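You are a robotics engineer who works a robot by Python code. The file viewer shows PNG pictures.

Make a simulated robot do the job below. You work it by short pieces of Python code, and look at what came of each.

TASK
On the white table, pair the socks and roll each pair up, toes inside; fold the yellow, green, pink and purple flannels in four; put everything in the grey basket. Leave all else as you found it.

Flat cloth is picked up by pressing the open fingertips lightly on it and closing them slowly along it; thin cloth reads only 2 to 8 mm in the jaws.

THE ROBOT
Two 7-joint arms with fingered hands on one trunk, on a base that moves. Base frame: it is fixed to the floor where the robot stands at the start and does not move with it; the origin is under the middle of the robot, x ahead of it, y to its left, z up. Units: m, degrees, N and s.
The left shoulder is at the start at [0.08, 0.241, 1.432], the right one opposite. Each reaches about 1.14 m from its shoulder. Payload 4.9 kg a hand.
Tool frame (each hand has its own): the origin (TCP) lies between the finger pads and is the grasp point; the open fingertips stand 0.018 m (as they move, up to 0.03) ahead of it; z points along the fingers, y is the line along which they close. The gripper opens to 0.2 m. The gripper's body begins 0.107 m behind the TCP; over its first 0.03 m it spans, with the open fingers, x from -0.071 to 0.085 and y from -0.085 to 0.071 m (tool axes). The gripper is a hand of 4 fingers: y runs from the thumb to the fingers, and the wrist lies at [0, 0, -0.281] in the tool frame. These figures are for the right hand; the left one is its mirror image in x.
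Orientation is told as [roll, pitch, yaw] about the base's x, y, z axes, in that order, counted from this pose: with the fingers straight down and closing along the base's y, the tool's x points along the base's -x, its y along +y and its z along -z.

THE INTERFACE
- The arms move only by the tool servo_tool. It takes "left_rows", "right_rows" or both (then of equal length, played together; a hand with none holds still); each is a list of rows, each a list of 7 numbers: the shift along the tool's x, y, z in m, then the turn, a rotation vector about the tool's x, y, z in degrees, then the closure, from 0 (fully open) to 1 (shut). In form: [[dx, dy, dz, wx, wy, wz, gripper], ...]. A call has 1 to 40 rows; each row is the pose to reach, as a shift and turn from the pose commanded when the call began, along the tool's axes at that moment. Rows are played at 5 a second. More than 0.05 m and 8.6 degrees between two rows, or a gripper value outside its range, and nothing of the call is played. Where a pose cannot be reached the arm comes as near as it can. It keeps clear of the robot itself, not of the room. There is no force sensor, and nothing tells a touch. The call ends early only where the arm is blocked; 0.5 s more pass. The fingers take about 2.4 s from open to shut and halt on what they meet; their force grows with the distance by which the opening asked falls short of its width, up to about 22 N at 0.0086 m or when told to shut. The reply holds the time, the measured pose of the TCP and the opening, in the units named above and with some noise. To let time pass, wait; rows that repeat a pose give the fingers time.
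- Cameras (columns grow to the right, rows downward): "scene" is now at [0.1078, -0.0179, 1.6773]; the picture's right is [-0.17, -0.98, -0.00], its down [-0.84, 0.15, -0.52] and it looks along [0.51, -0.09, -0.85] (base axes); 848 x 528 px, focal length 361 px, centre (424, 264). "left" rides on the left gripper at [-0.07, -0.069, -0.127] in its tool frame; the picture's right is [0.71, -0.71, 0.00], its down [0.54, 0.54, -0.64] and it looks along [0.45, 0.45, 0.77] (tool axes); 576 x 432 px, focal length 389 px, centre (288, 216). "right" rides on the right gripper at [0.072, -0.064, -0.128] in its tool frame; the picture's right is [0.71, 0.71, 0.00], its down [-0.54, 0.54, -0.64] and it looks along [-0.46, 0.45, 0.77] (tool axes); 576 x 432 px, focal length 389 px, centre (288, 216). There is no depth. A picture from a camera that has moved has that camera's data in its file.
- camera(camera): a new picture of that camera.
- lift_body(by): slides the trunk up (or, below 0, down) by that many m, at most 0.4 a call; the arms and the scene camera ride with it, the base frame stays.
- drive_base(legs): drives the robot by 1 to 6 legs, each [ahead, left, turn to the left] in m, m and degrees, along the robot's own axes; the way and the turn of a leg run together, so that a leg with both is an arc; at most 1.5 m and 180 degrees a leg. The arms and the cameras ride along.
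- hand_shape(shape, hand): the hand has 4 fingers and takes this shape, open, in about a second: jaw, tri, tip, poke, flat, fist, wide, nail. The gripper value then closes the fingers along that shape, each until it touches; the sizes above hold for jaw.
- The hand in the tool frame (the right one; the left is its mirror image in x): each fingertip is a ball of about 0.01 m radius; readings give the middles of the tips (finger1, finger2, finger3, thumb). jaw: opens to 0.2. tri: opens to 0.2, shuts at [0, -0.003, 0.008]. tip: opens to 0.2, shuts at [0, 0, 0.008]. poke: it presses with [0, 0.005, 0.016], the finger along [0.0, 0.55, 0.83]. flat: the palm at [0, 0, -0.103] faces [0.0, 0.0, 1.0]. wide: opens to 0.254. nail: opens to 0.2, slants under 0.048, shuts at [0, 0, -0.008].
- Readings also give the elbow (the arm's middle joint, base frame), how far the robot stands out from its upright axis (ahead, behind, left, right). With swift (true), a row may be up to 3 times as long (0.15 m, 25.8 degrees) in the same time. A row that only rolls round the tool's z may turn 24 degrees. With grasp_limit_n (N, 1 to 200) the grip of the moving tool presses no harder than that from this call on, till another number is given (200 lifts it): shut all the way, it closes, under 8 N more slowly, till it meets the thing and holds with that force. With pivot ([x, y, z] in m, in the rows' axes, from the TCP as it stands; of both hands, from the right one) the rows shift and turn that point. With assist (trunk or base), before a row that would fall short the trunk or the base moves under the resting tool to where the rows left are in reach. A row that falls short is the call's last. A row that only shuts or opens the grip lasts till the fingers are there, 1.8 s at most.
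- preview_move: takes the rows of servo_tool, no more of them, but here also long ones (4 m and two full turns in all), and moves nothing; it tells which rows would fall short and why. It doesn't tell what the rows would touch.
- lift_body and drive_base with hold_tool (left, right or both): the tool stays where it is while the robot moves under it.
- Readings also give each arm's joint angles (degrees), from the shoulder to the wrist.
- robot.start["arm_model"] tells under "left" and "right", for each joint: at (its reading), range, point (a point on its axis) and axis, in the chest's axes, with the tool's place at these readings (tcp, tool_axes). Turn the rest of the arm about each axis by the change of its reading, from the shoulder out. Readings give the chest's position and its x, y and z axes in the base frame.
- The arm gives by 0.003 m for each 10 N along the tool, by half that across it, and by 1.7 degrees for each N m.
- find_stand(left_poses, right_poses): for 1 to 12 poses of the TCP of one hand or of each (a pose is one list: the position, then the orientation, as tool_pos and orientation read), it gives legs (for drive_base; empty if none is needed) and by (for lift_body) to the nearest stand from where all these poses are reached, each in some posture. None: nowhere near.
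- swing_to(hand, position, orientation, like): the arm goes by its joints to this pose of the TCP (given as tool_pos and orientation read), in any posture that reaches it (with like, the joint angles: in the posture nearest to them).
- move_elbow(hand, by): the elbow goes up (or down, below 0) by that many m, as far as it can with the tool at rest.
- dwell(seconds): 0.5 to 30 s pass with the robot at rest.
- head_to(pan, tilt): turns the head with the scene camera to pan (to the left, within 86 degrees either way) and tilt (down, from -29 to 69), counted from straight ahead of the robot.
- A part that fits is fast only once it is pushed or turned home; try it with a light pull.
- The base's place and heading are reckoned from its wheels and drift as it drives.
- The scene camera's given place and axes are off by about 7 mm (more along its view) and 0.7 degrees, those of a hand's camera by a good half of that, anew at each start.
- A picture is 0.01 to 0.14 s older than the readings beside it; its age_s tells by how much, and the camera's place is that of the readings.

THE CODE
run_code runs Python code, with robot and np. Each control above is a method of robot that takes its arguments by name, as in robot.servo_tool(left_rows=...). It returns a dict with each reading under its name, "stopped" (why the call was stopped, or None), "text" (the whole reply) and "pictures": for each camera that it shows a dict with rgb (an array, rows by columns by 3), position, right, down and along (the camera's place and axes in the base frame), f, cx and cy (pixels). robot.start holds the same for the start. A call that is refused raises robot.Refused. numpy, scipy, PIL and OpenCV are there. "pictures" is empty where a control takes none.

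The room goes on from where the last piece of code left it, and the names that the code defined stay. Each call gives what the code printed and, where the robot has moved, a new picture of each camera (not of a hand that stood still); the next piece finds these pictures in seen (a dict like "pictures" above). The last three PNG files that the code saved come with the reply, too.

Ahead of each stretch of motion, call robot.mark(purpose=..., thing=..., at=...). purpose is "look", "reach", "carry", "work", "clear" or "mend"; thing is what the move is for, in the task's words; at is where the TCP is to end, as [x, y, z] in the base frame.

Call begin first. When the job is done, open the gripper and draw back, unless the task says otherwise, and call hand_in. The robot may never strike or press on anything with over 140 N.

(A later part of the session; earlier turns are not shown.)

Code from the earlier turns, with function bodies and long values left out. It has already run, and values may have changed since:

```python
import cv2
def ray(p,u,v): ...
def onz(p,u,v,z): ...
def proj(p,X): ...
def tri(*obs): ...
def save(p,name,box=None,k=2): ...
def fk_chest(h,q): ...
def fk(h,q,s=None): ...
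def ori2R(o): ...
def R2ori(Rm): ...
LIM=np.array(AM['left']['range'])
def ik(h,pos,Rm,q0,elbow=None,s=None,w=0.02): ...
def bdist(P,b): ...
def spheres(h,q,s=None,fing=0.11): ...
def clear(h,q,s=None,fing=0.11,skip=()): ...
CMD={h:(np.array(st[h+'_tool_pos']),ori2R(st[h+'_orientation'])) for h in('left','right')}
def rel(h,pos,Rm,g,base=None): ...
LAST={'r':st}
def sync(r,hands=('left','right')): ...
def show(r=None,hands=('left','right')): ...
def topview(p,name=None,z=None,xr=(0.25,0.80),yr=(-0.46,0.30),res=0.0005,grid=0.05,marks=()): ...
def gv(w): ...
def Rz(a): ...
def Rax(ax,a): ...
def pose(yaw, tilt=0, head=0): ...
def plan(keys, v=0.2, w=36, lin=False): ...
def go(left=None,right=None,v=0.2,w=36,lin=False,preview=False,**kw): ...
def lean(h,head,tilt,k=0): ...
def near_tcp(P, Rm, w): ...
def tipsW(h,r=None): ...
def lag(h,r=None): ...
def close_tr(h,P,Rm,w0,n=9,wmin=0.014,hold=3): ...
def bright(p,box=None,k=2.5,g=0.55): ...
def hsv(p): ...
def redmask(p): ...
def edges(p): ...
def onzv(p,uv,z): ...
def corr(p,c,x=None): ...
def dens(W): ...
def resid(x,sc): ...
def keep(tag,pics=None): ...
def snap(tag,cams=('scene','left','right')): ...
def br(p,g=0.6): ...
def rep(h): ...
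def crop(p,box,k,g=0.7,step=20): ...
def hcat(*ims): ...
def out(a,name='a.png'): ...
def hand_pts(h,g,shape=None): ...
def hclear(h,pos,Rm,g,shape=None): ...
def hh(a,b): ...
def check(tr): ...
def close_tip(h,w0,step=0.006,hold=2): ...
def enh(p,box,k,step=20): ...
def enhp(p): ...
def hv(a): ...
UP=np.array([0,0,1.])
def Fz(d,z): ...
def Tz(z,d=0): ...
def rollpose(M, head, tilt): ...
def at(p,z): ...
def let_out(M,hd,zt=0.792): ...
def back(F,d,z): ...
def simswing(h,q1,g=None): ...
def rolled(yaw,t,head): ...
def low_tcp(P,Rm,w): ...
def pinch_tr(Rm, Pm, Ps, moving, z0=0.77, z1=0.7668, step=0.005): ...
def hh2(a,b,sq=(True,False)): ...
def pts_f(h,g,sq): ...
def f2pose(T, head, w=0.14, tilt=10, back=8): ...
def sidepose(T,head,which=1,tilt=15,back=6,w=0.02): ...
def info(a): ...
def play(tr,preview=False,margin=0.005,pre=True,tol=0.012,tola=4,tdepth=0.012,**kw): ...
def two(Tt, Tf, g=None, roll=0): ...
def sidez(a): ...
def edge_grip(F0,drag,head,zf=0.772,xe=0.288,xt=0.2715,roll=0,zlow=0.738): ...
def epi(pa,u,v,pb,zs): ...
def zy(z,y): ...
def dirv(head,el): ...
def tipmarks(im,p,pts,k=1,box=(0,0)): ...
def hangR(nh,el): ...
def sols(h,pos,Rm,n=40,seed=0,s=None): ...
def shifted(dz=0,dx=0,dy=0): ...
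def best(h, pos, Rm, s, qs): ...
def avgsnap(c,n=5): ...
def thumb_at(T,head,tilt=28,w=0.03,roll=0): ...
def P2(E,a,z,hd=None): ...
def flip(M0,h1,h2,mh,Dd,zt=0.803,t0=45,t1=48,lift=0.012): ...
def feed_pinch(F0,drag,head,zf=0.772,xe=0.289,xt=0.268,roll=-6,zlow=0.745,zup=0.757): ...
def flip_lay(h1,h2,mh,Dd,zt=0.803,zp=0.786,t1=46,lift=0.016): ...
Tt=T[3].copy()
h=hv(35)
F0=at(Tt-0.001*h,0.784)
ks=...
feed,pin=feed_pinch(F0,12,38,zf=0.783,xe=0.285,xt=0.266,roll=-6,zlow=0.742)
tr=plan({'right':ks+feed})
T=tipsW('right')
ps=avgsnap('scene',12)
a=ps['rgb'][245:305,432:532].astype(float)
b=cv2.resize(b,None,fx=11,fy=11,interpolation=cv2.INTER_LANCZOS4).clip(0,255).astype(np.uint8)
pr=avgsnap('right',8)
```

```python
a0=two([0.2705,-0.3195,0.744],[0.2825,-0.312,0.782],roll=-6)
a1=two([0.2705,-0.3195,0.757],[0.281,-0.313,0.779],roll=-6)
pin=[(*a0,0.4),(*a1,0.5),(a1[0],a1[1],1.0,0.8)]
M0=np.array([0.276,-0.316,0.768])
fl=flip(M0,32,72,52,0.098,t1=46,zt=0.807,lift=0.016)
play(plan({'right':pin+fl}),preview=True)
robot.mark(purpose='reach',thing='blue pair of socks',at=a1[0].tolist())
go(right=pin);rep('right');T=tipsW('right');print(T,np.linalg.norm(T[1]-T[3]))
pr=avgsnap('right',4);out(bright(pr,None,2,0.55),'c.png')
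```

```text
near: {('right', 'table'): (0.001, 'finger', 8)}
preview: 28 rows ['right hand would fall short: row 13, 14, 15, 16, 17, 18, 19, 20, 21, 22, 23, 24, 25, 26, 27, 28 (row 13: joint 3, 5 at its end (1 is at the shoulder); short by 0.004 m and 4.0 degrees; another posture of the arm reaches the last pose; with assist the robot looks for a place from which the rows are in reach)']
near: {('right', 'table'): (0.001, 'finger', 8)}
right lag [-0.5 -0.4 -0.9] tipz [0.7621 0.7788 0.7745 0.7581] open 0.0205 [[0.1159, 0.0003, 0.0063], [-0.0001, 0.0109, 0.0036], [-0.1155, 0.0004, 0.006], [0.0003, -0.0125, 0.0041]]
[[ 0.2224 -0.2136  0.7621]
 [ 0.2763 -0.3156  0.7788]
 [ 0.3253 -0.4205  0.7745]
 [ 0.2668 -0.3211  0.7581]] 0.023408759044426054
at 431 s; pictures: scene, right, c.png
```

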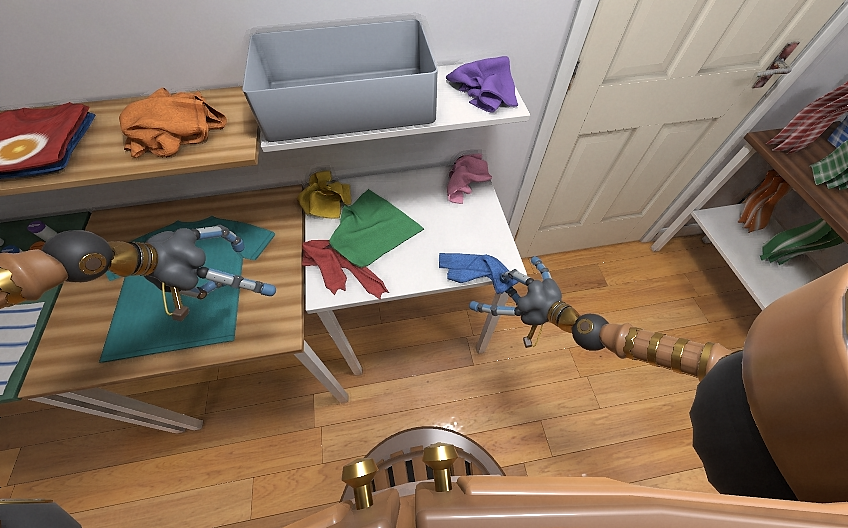

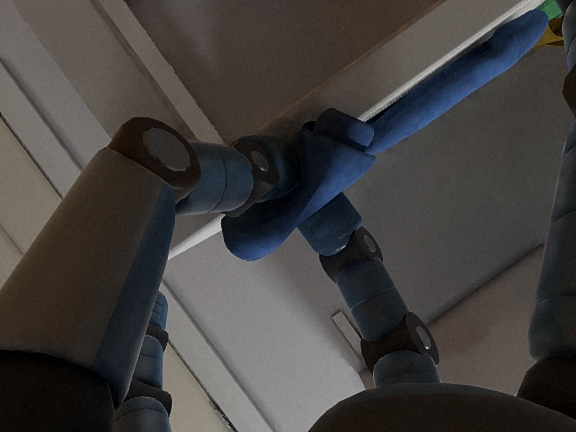

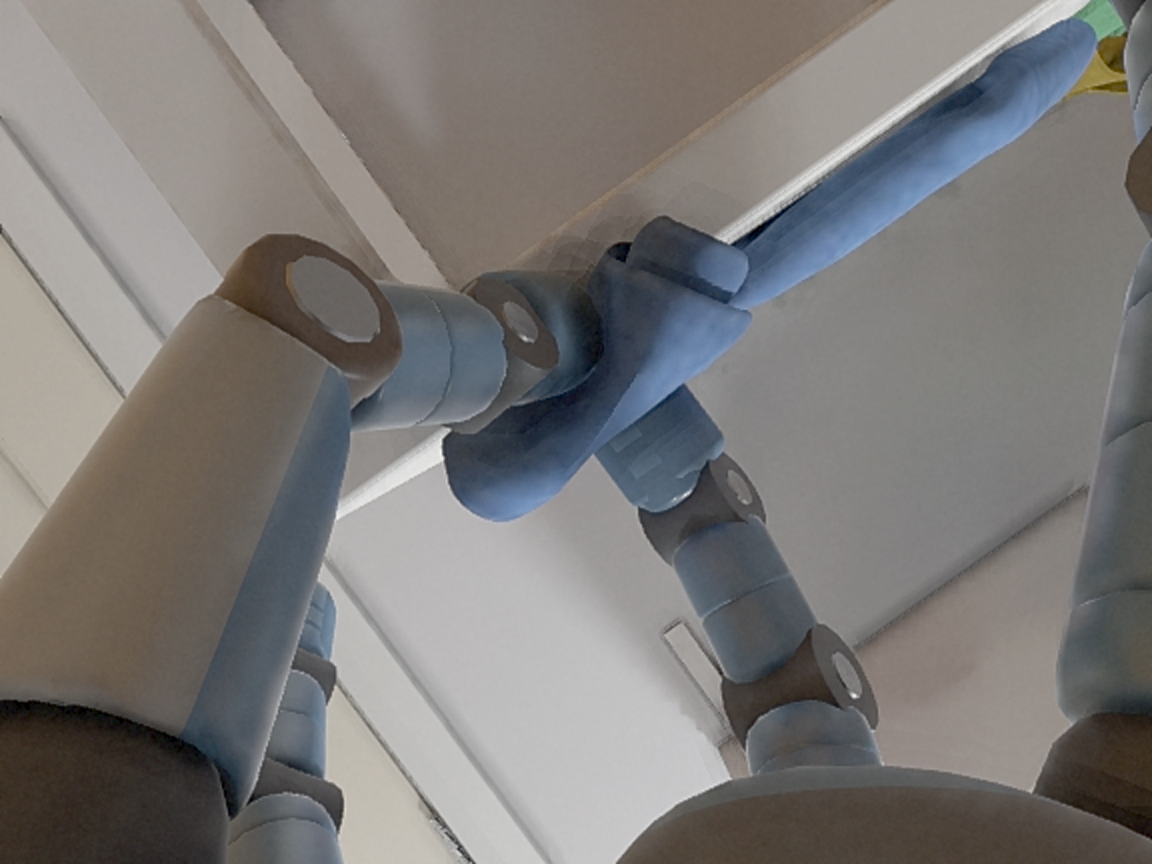

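```python
print(LIM.T)
s=LAST['r'];q0=np.array(s['right_joint angles'])
def family(h,pos,Rm,q0,s,angs=range(-30,151,15)):
    sg=1 if h=='left' else -1;S=np.array(s['chest position'])+[0.075,sg*0.241,0];W=np.array(pos)-0.281*Rm[:,2]
    ax=(W-S)/np.linalg.norm(W-S);dn=-UP-ax*(-UP@ax);dn/=np.linalg.norm(dn);ou=np.cross(ax,dn)*(1 if np.cross(ax,dn)[1]*sg>0 else -1)
    res=[]
    for a in angs:
        e=S+ax*np.linalg.norm(W-S)*0.5+0.3*(dn*np.cos(np.radians(a))+ou*np.sin(np.radians(a)))
        q,er,ea,el=ik(h,pos,Rm,q0,elbow=e,s=s)
        if er<3e-3 and ea<1: res.append((a,q.round(0).astype(int).tolist(),el.round(2).tolist()))
    return res
for x in family('right',*CMD['right'],q0,s): print(x)
print()
for k in fl:
    print([ (a,q) for a,q,e in family('right',k[0],k[1],np.array([40,50,-100,90,60,-70,10.]),s,range(15,106,30))])
```

```text
[[-107.  -66. -147.    2. -164. -115. -172.]
 [ 107.  124.  147.  147.  164.  115.  172.]]
(-30, [107, 51, -139, 101, 164, 2, -131], [-0.28, -0.56, 1.13])
(-15, [107, 51, -139, 101, 164, 2, -131], [-0.28, -0.56, 1.13])
(0, [107, 51, -139, 101, 164, 2, -131], [-0.28, -0.56, 1.13])
(15, [107, 51, -139, 101, 164, 2, -131], [-0.28, -0.56, 1.13])
(30, [107, 51, -139, 101, 164, 2, -131], [-0.28, -0.56, 1.13])
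(45, [107, 51, -139, 101, 164, 2, -131], [-0.28, -0.56, 1.13])
(60, [107, 51, -139, 101, 164, 2, -131], [-0.28, -0.56, 1.13])
(75, [107, 51, -139, 101, 164, 2, -131], [-0.28, -0.56, 1.13])
(90, [101, 55, -141, 101, 110, 7, -72], [-0.25, -0.58, 1.15])
(105, [90, 62, -146, 101, 104, 19, -57], [-0.19, -0.61, 1.19])
(120, [88, 63, -147, 101, 105, 22, -55], [-0.17, -0.62, 1.2])
(135, [88, 63, -147, 101, 105, 22, -55], [-0.17, -0.62, 1.2])
(150, [88, 63, -147, 101, 105, 22, -55], [-0.17, -0.62, 1.2])

[(15, [107, 30, -112, 111, 37, -74, -20]), (45, [104, 35, -113, 111, 38, -71, -16]), (75, [89, 56, -121, 111, 44, -54, 6]), (105, [73, 75, -133, 111, 41, -36, 32])]
[(15, [58, 15, -61, 102, 14, -109, -39]), (45, [70, 37, -92, 102, 37, -99, -17]), (75, [65, 58, -108, 102, 55, -81, 0]), (105, [54, 78, -124, 102, 69, -60, 11])]
[(15, [41, 41, -82, 85, 32, -115, -22]), (45, [41, 41, -82, 85, 32, -115, -22]), (75, [40, 58, -101, 85, 55, -103, -8]), (105, [33, 76, -121, 85, 77, -84, 0])]
[(15, [21, 52, -94, 65, 40, -115, -22]), (45, [21, 52, -94, 65, 40, -115, -22]), (75, [21, 54, -97, 65, 44, -114, -20]), (105, [15, 68, -120, 65, 71, -100, -11])]
at 431 s; pictures: none, as the robot has not moved
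```

```python
def prev(tr):
    n=len(next(iter(tr.values())));step=max(1,int(np.ceil(n/40)));idx=list(range(n-1,-1,-step))[::-1]
    t=robot.preview_move(**{h+'_rows':[rel(h,*x[j]) for j in idx] for h,x in tr.items()})['text']
    return [l[:60]+' ... '+l[l.find('(row'):][:110] if '(row' in l else l for l in t.split('\n') if 'fingertips' not in l]
qg=np.array([80,62,-124,111,55,-48,5.])
qg=ik('right',fl[0][0],fl[0][1],np.array([85,60,-124,111,48,-50,10.]),s=s)[0];print(qg.round())
mid=[]
for a in (0.25,0.5,0.75):
    q=q0+(qg-q0)*a;t,Rm,_,_=fk('right',q,s);P=CMD['right'][0]+(fl[0][0]-CMD['right'][0])*a
    y=Rm[:,1];print(a,(t-P).round(3),'z',Rm[:,2].round(2),'head',np.degrees(np.arctan2(y[1],y[0])).round(),'x',Rm[:,0].round(2))
    mid.append((P,Rm,1.0))
print(prev(plan({'right':mid+fl})))
for dh in(-15,15,30):
  for ro in (-12,0,12):
    P,Rm=rollpose(M0+[-0.002,0,0.008],32+dh,-48);Rm=Rax(Rm[:,1],ro)@Rm
    print(dh,ro,prev(plan({'right':[(P,Rm,1.0)]+fl})))
```

```text
[  85.   60. -123.  111.   45.  -50.   11.]
0.25 [-0.008  0.064  0.017] z [ 0.64  0.56 -0.53] head 31.0 x [-0.62  0.78  0.08]
0.5 [-0.022  0.084  0.011] z [ 0.47  0.6  -0.65] head 34.0 x [-0.68  0.71  0.15]
0.75 [-0.022  0.06  -0.002] z [ 0.37  0.47 -0.8 ] head 36.0 x [-0.66  0.74  0.14]
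['every row is in reach']
-15 -12 ['right hand would fall short: row 6, 7, 8, 9, 10, 11, 12, 13, ... (row 6: joint 3, 5 at its end (1 is at the shoulder); short by 0.004 m and 6.0 degrees; another posture of the']
-15 0 ['right hand would fall short: row 5, 6, 7, 8, 9, 10, 11, 12,  ... (row 5: joint 3, 5 at its end (1 is at the shoulder); short by 0.004 m and 5.0 degrees; another posture of the']
-15 12 ['right hand would fall short: row 5, 6, 7, 8, 9, 10, 11, 12,  ... (row 5: joint 3, 5 at its end (1 is at the shoulder); short by 0.002 m and 3.0 degrees; another posture of the']
15 -12 ['right hand would fall short: row 5, 6, 7, 8, 9, 10, 11, 12,  ... (row 5: joint 3, 5 at its end (1 is at the shoulder); short by 0.003 m and 3.0 degrees; another posture of the']
15 0 ['every row is in reach']
15 12 ['every row is in reach']
30 -12 ['every row is in reach']
30 0 ['every row is in reach']
30 12 ['every row is in reach']
at 433 s; pictures: scene
```

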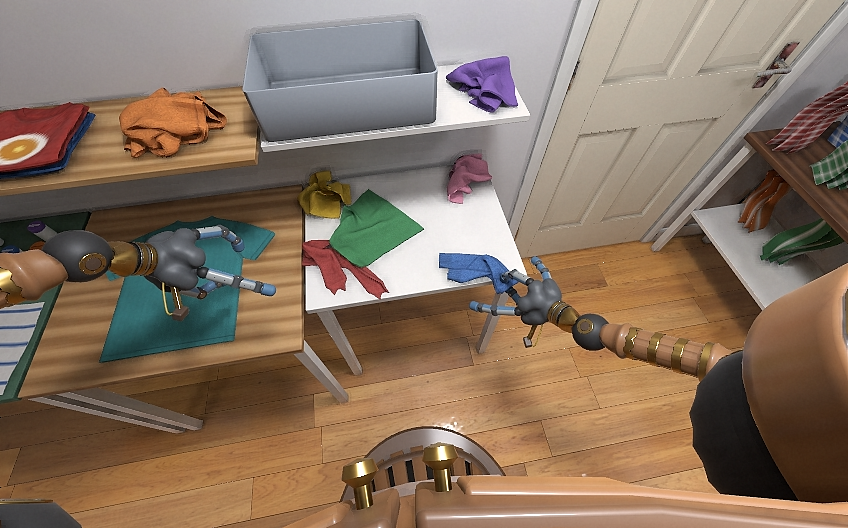

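```python
T=tipsW('right');M0=(T[1]+T[3])/2;print(M0)
P,Rm=rollpose(M0+[0.001,0.001,0.010],48,-48);Rm=Rax(Rm[:,1],4)@Rm
ks,M1=flip_lay(44,72,51,0.108,zt=0.808,zp=0.790,lift=0.016)
ks=[(P,Rm,1.0)]+ks;print(M1)
tr=plan({'right':ks[:6]});print(prev(plan({'right':ks})))
robot.mark(purpose='work',thing='blue pair of socks',at=ks[-1][0].tolist())
play(tr);rep('right');print(LAST['r']['right_joint angles'])
ps=avgsnap('scene');pr=avgsnap('right');T=tipsW('right')
topview(ps,'a.png',xr=(0.22,0.46),yr=(-0.42,-0.10),res=0.0003,grid=0.02,marks=[T[1],T[3]])
topview(pr,'b.png',z=0.785,xr=(0.22,0.46),yr=(-0.42,-0.10),res=0.0003,grid=0.02,marks=[T[1],T[3]])
out(bright(pr,None,2,0.55),'c.png')
```

```text
[ 0.2716 -0.3183  0.7684]
[ 0.3395 -0.2344  0.808 ]
['every row is in reach']
near: {('right', 'table'): (0.001, 'side', 3)}
right lag [-0.8 -0.4 -1. ] tipz [0.8059 0.8039 0.8061 0.8169] open 0.0195 [[0.1159, 0.0003, 0.0063], [-0.0015, 0.0075, 0.0017], [-0.1155, 0.0004, 0.006], [-0.0001, -0.0138, 0.0052]]
[13.0, 71.6, -125.0, 66.1, 76.9, -96.7, -8.6]
at 438 s; pictures: scene, right, a.png, b.png, c.png
```

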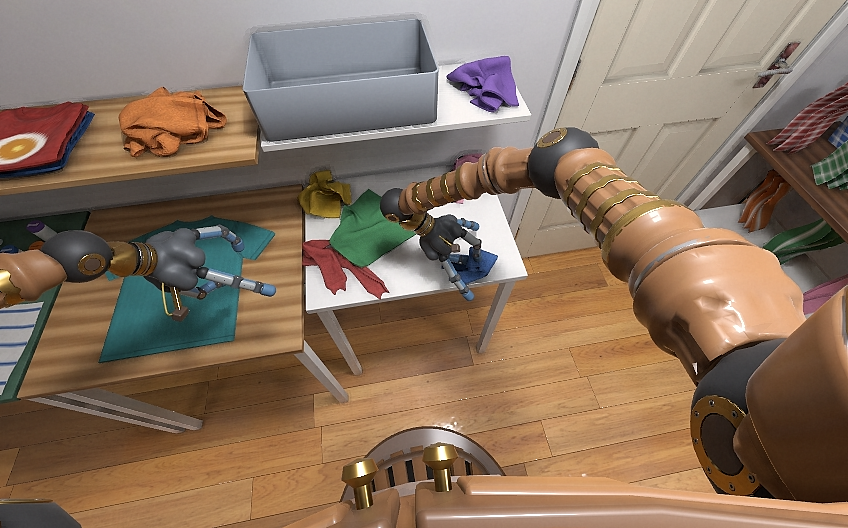

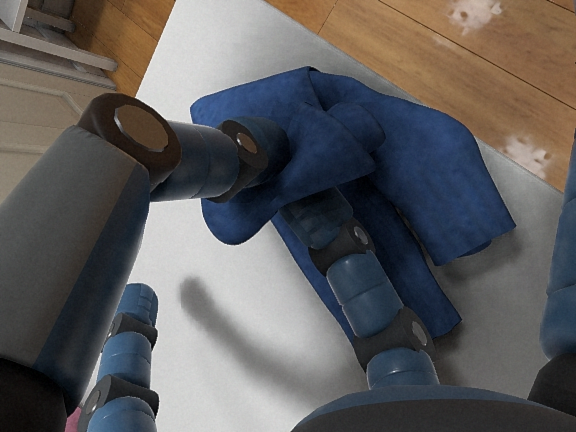

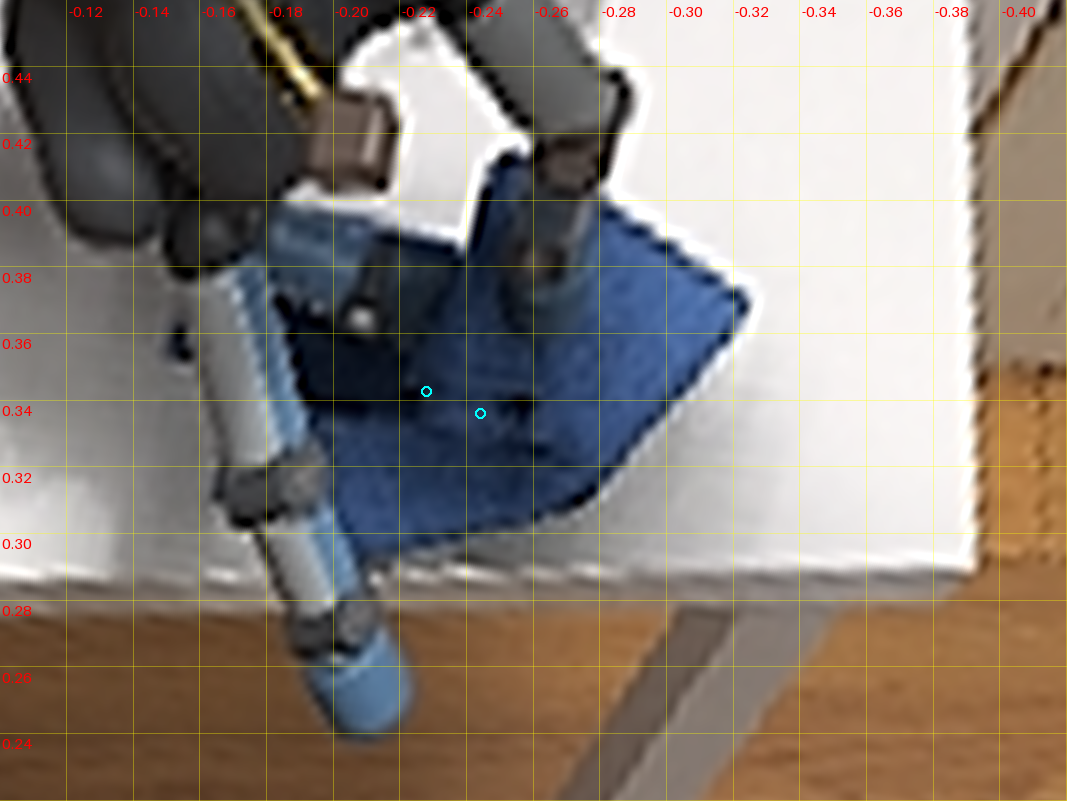

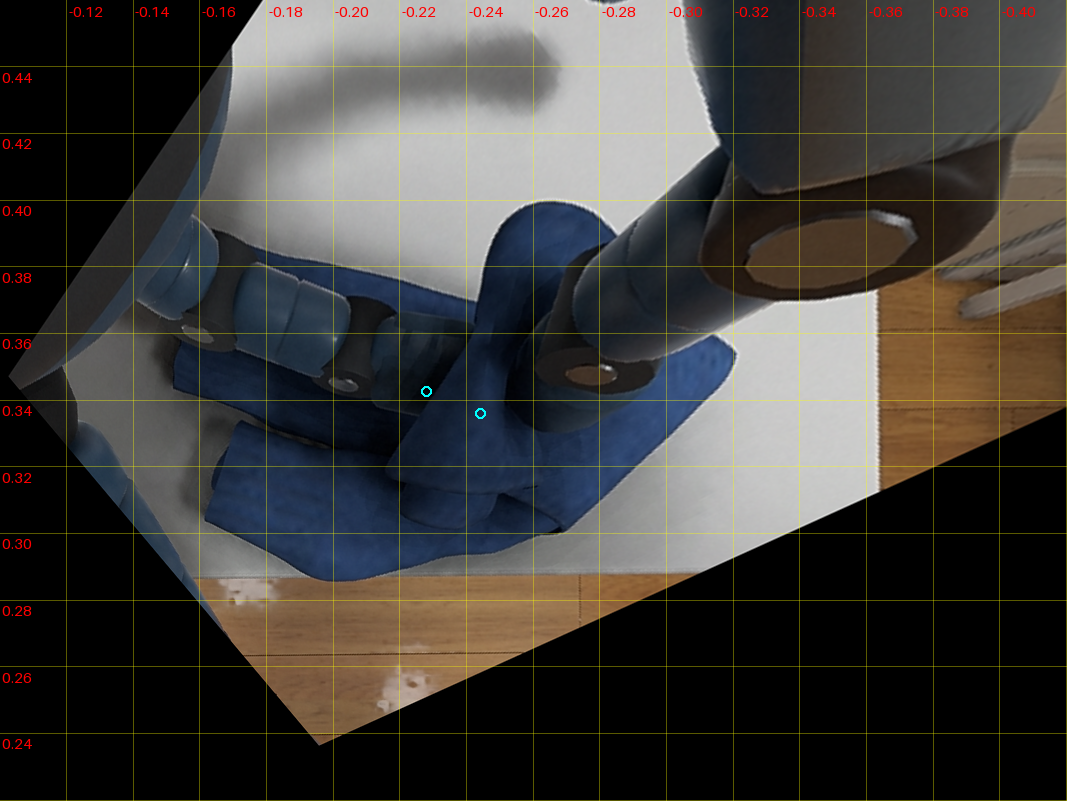

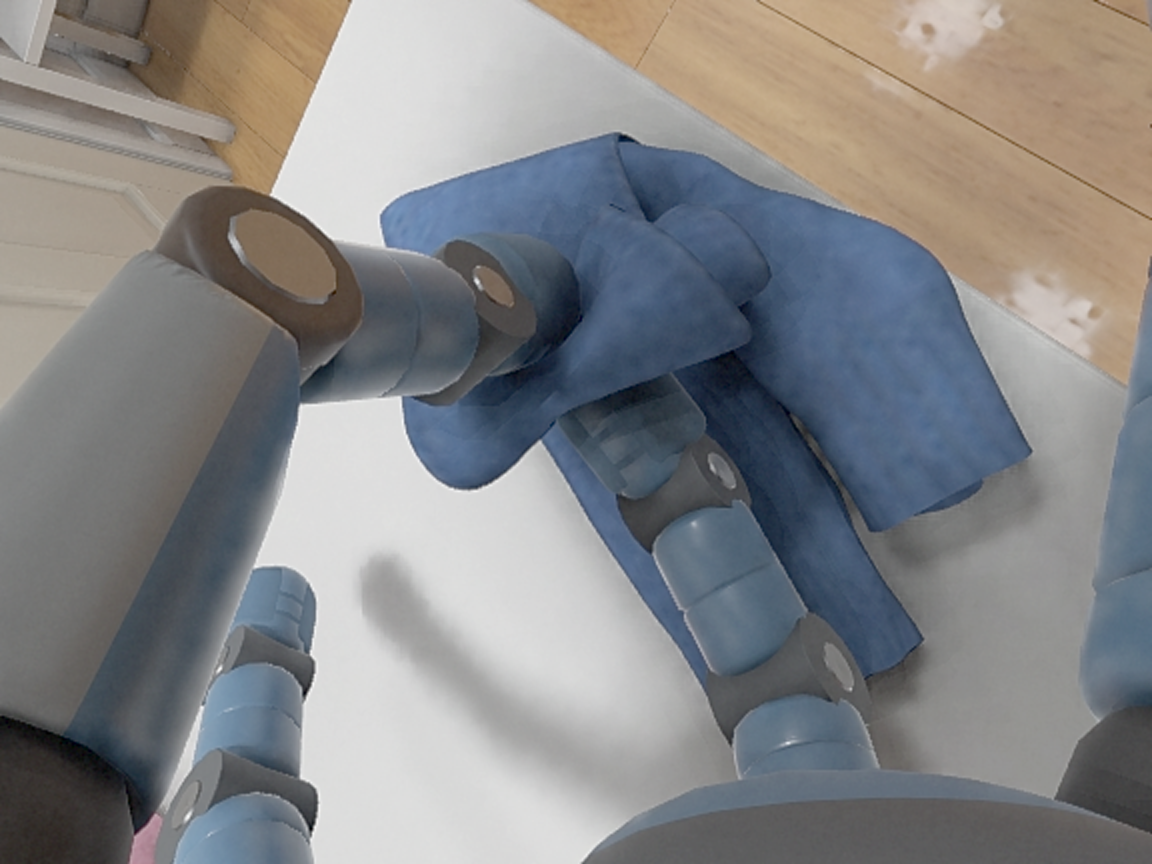

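```python
T=tipsW('right');Tt=np.array([0.337,-0.247,0.])
ks=[(*two([0.337,-0.241,0.815],[0.345,-0.216,0.799]),0.6),
    (*two([0.337,-0.243,0.806],[0.347,-0.196,0.797]),0.6),
    (*two(at(Tt,0.7905),[0.345,-0.192,0.7735]),0.8)]
play(plan({'right':ks}));rep('right')
ps=avgsnap('scene');pr=avgsnap('right');T=tipsW('right')
topview(pr,'b.png',z=0.785,xr=(0.22,0.46),yr=(-0.42,-0.10),res=0.0003,grid=0.02,marks=[T[1],T[3]])
out(bright(pr,None,2,0.55),'c.png')
```

```text
near: {('right', 'table'): (0.001, 'finger', 9)}
right lag [ 0.1  0.3 -0.4] tipz [0.7999 0.7729 0.8022 0.7899] open 0.037 [[0.145, -0.0008, -0.0106], [0.0004, 0.0294, 0.0081], [-0.1461, -0.0007, -0.0135], [0.0004, -0.029, 0.0083]]
at 441 s; pictures: scene, right, b.png, c.png
```

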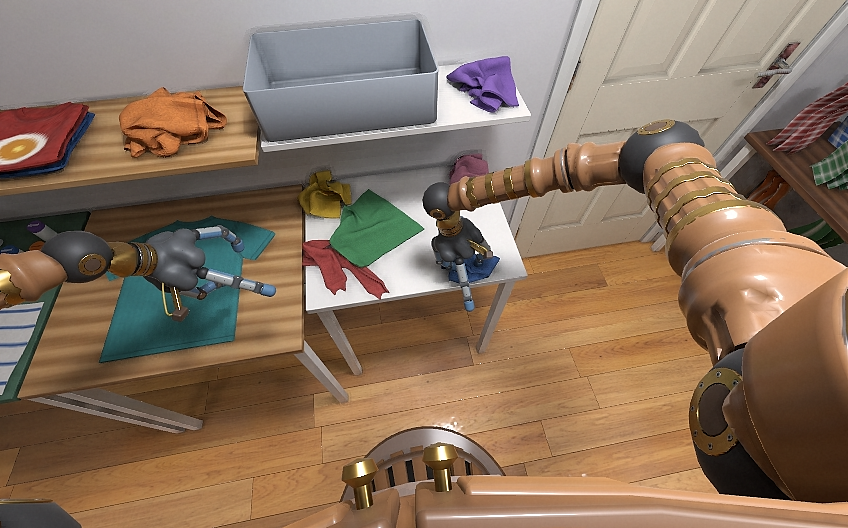

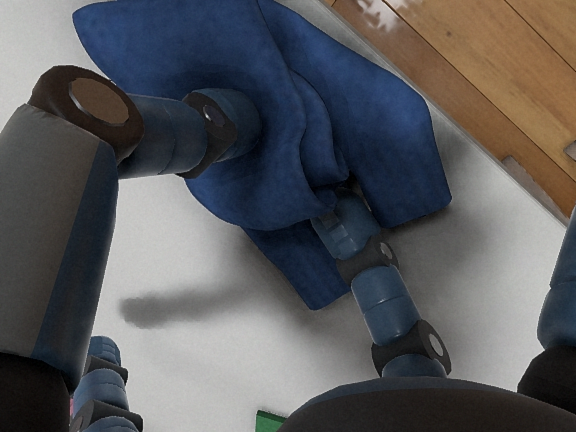

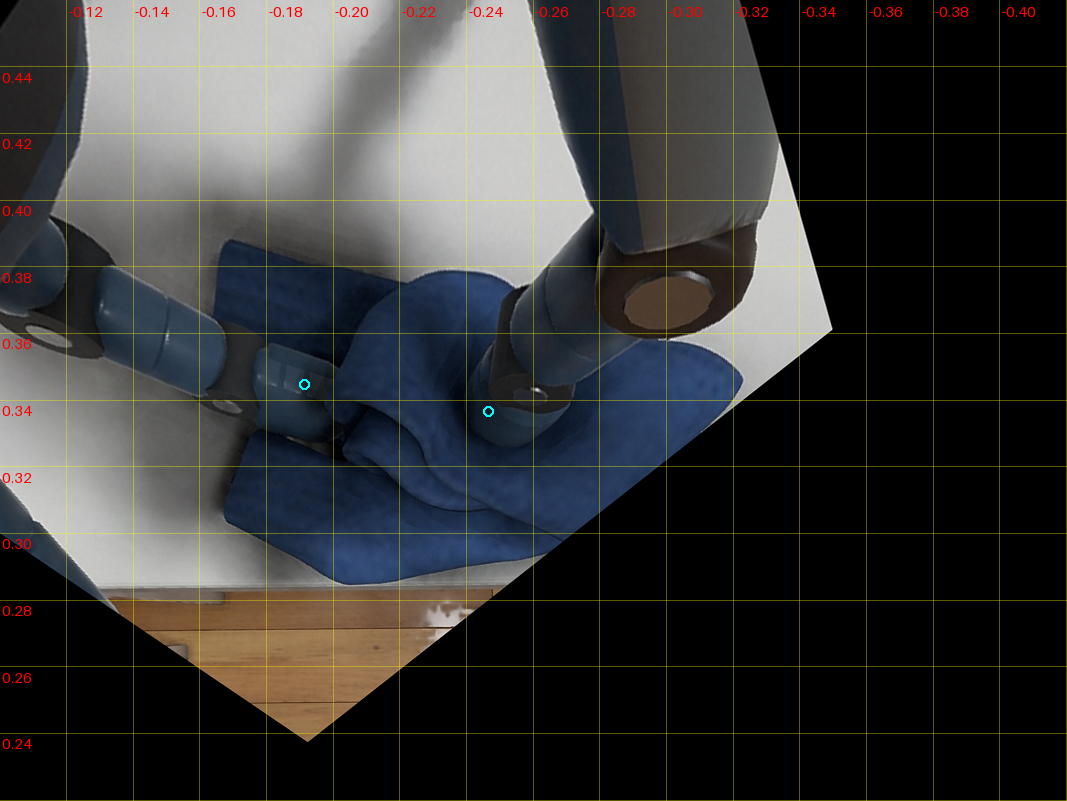

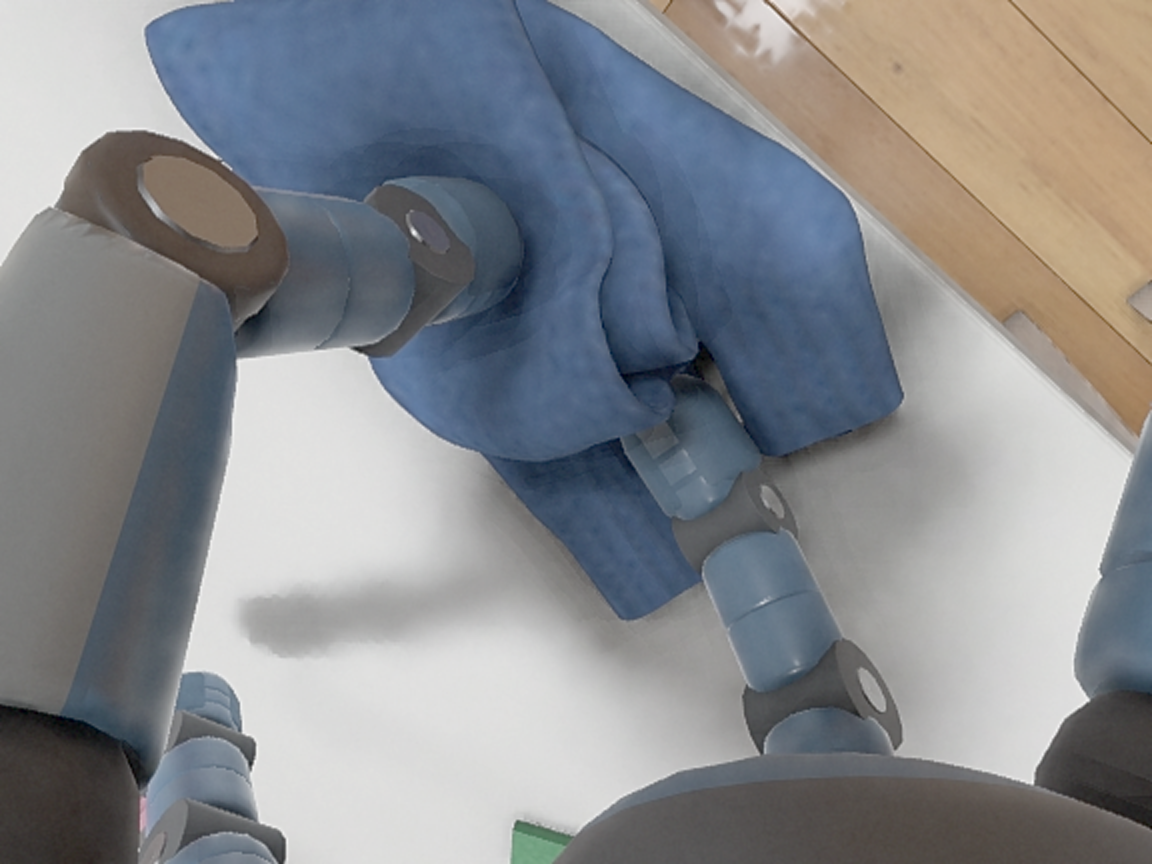

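```python
Fp=np.array([0.345,-0.192,0.7735]);d0=np.array([0.337,-0.247,0])-at(Fp,0)
ks=[]
for a in (-12,-24,-36):
    Fq=Fp+np.array([-0.008,0,0])*(a/-36)
    ks.append((*two(at(Fq+Rax(UP,a)@d0,0.788),Fq),0.6))
robot.mark(purpose='work',thing='blue pair of socks',at=ks[-1][0].tolist())
play(plan({'right':ks}));rep('right')
ps=avgsnap('scene');pr=avgsnap('right');T=tipsW('right');print(T)
topview(ps,'a.png',z=0.78,xr=(0.22,0.46),yr=(-0.42,-0.10),res=0.0003,grid=0.02,marks=[T[1],T[3]])
topview(pr,'b.png',z=0.785,xr=(0.22,0.46),yr=(-0.42,-0.10),res=0.0003,grid=0.02,marks=[T[1],T[3]])
out(bright(pr,None,2,0.55),'c.png')
```

```text
near: {('right', 'table'): (0.001, 'finger', 0)}
right lag [-0.  -0.1 -0.4] tipz [0.7988 0.7728 0.8011 0.7875] open 0.0373 [[0.145, -0.0008, -0.0106], [0.0004, 0.0294, 0.0081], [-0.1461, -0.0007, -0.0135], [0.0004, -0.029, 0.0083]]
[[ 0.2169 -0.1076  0.7988]
 [ 0.3372 -0.1915  0.7728]
 [ 0.4252 -0.311   0.8011]
 [ 0.2976 -0.2318  0.7875]]
at 443 s; pictures: scene, right, a.png, b.png, c.png
```

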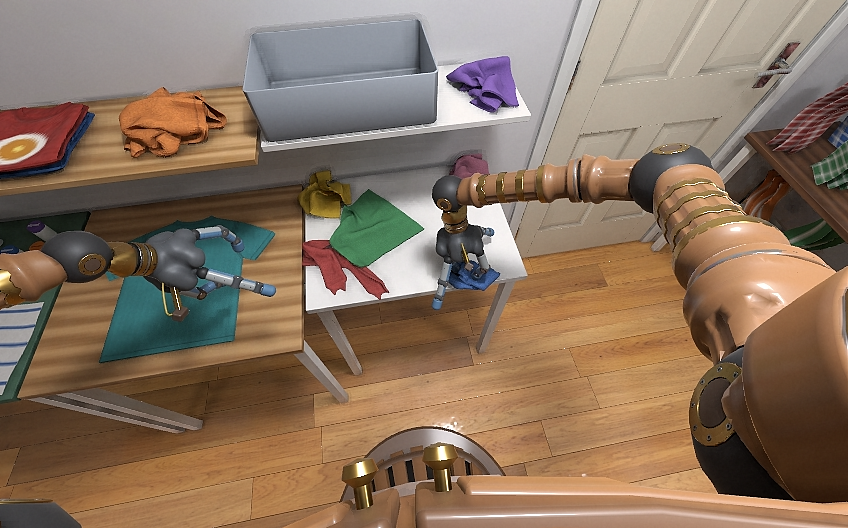

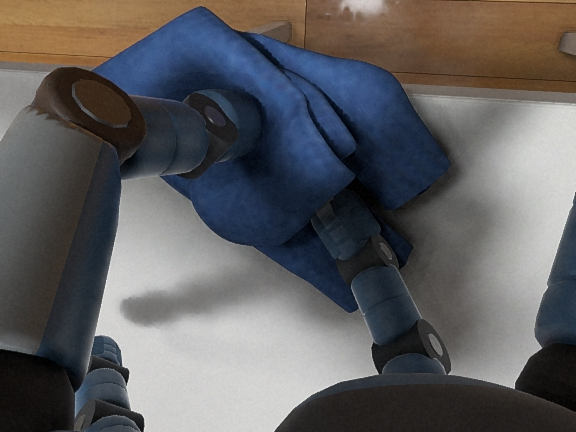

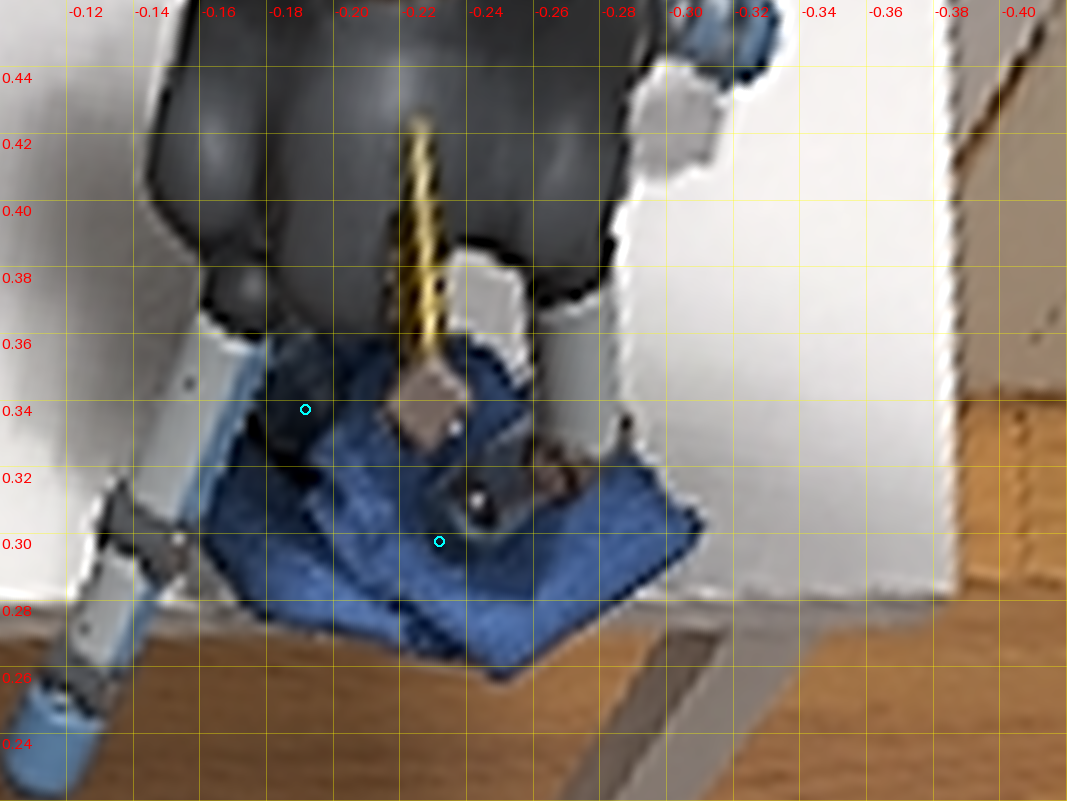

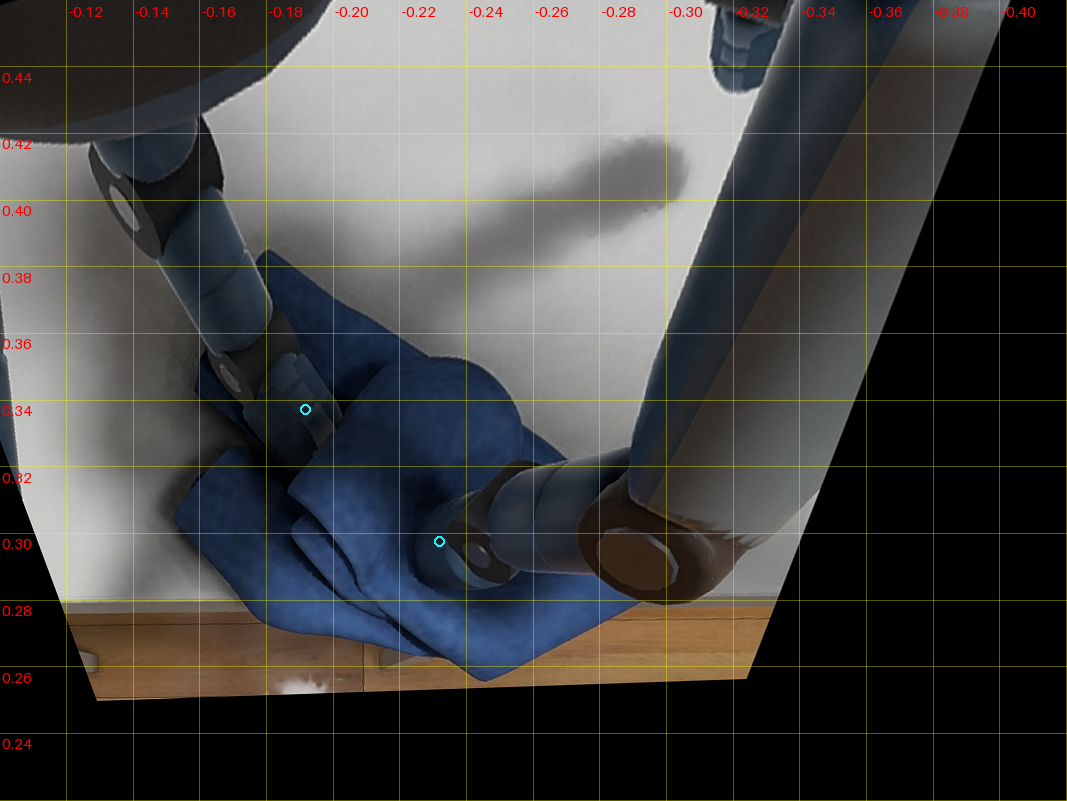

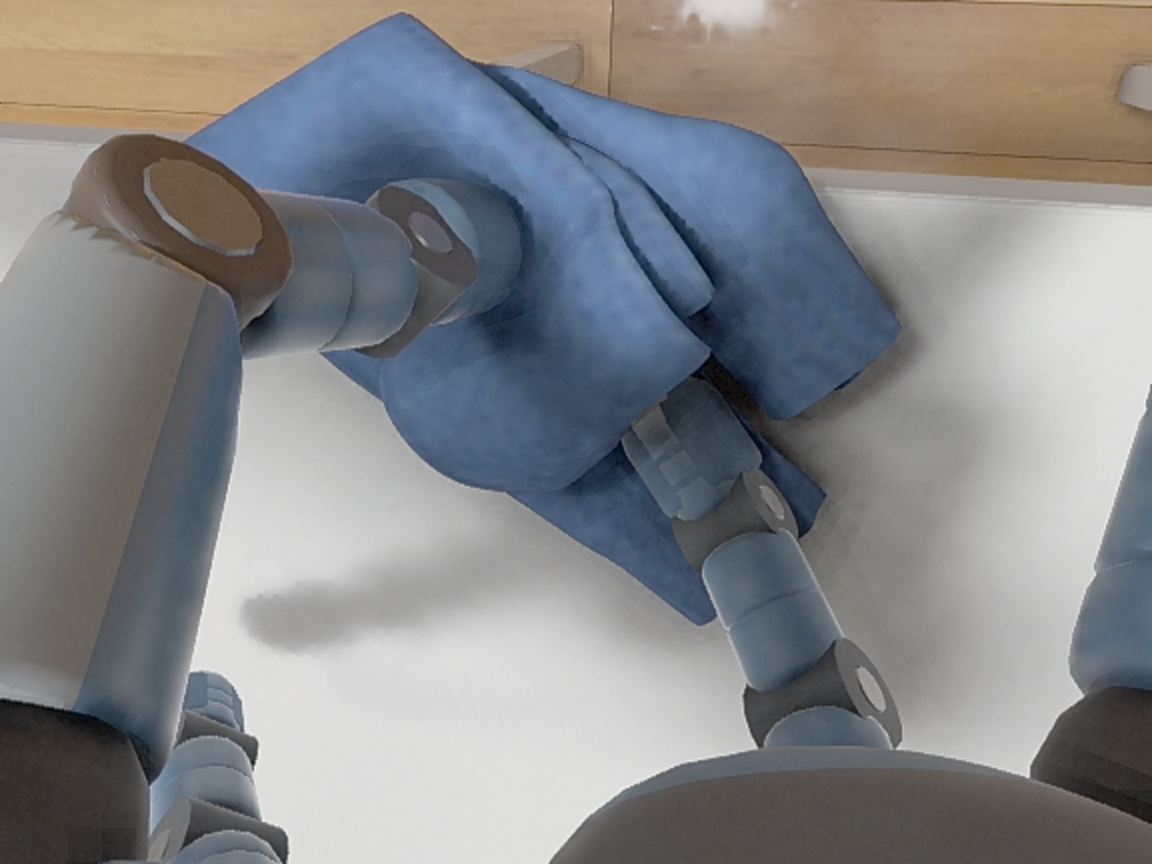

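```python
T=tipsW('right');Tt=T[3].copy();h=hv(46)
F0=np.array([0.312,-0.254,0.7855])
sw=[(*two(at(Tt,0.812),[0.345,-0.185,0.812]),0.6),
    (*two(at(F0-0.066*h,0.812),at(F0,0.812),roll=-3),0.7),
    (*two(at(F0-0.078*h,0.785),at(F0,0.792),roll=-5),0.5)]
feed,_=feed_pinch(F0,10,46,zf=0.7855,xe=0.285,xt=0.2695,roll=-6,zlow=0.742)
F1=F0-hv(10)*(F0[0]-0.285)/hv(10)[0];Tb=F1-hv(46)*(0.285-0.2695)/hv(46)[0]
a1=two(at(Tb,0.757),at(F1-0.003*hv(46),0.781),roll=-6)
pin=[(*a1,0.5),(a1[0],a1[1],1.0,0.8)]
M0=at((F1+Tb)/2-0.004*hv(46),0.769);print(M0)
P,Rm=rollpose(M0+[0.001,0.001,0.010],52,-46)
fl=[(P,Rm,1.0)]+flip(M0,46,58,50,0.108,t1=46,zt=0.815,lift=0.022)
print(prev(plan({'right':sw+feed+pin+fl})),check(plan({'right':sw+feed+pin+fl})))
for k in sw+feed+pin: print(k[0].round(3),sidez(k))
```

```text
[ 0.2745 -0.2697  0.769 ]
['every row is in reach'] {('right', 'table'): (-0.002, 'side', 21)}
[ 0.321 -0.208  0.82 ] [[0.219, -0.105, 0.832], [0.423, -0.312, 0.832]]
[ 0.289 -0.277  0.82 ] [[0.184, -0.176, 0.824], [0.392, -0.378, 0.84]]
[ 0.284 -0.282  0.796] [[0.179, -0.181, 0.796], [0.386, -0.383, 0.821]]
[ 0.283 -0.27   0.776] [[0.211, -0.143, 0.773], [0.343, -0.4, 0.799]]
[ 0.275 -0.272  0.77 ] [[0.191, -0.153, 0.767], [0.344, -0.399, 0.789]]
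[ 0.272 -0.271  0.767] [[0.169, -0.168, 0.766], [0.358, -0.388, 0.78]]
[ 0.271 -0.272  0.774] [[0.168, -0.169, 0.772], [0.359, -0.386, 0.791]]
[ 0.271 -0.272  0.774] [[0.168, -0.169, 0.772], [0.359, -0.386, 0.791]]
at 443 s; pictures: scene
```

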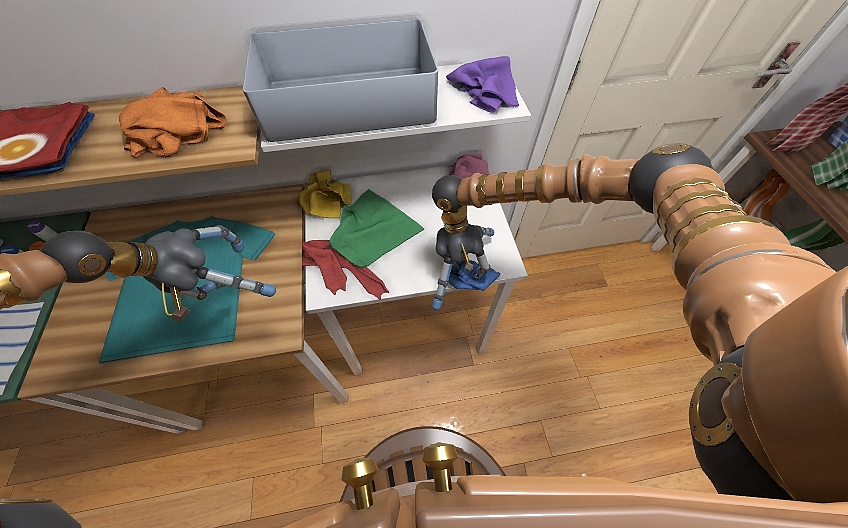

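```python
sw=[(*two(at(Tt,0.812),[0.345,-0.185,0.812]),0.6),
    (*two(at(F0-0.066*h,0.812),at(F0,0.812),roll=-4),0.7),
    (*two(at(F0-0.078*h,0.785),at(F0,0.792),roll=-8),0.5)]
feed,_=feed_pinch(F0,10,46,zf=0.7855,xe=0.285,xt=0.2695,roll=-10,zlow=0.742)
robot.mark(purpose='reach',thing='blue pair of socks',at=feed[-1][0].tolist())
go(right=sw+feed);rep('right');print(LAST['r']['right_joint angles'])
ps=avgsnap('scene');pr=avgsnap('right');T=tipsW('right');print(T)
topview(ps,'a.png',z=0.78,xr=(0.22,0.46),yr=(-0.42,-0.10),res=0.0003,grid=0.02,marks=[T[1],T[3]])
out(bright(pr,None,2,0.55),'c.png')
```

```text
near: {('right', 'table'): (0.002, 'side', 21)}
right lag [-0.9 -0.7 -0.7] tipz [0.7597 0.7777 0.7816 0.7488] open 0.03 [[0.1422, 0.0004, -0.0102], [-0.0001, 0.0141, 0.0031], [-0.1407, -0.0005, -0.0081], [-0.0001, -0.0181, 0.0039]]
[100.6, 51.5, -139.3, 97.9, -5.9, 4.7, 35.0]
[[ 0.1773 -0.164   0.7597]
 [ 0.2773 -0.2654  0.7777]
 [ 0.3494 -0.3874  0.7816]
 [ 0.2677 -0.2757  0.7488]]
at 449 s; pictures: scene, right, a.png, c.png
```

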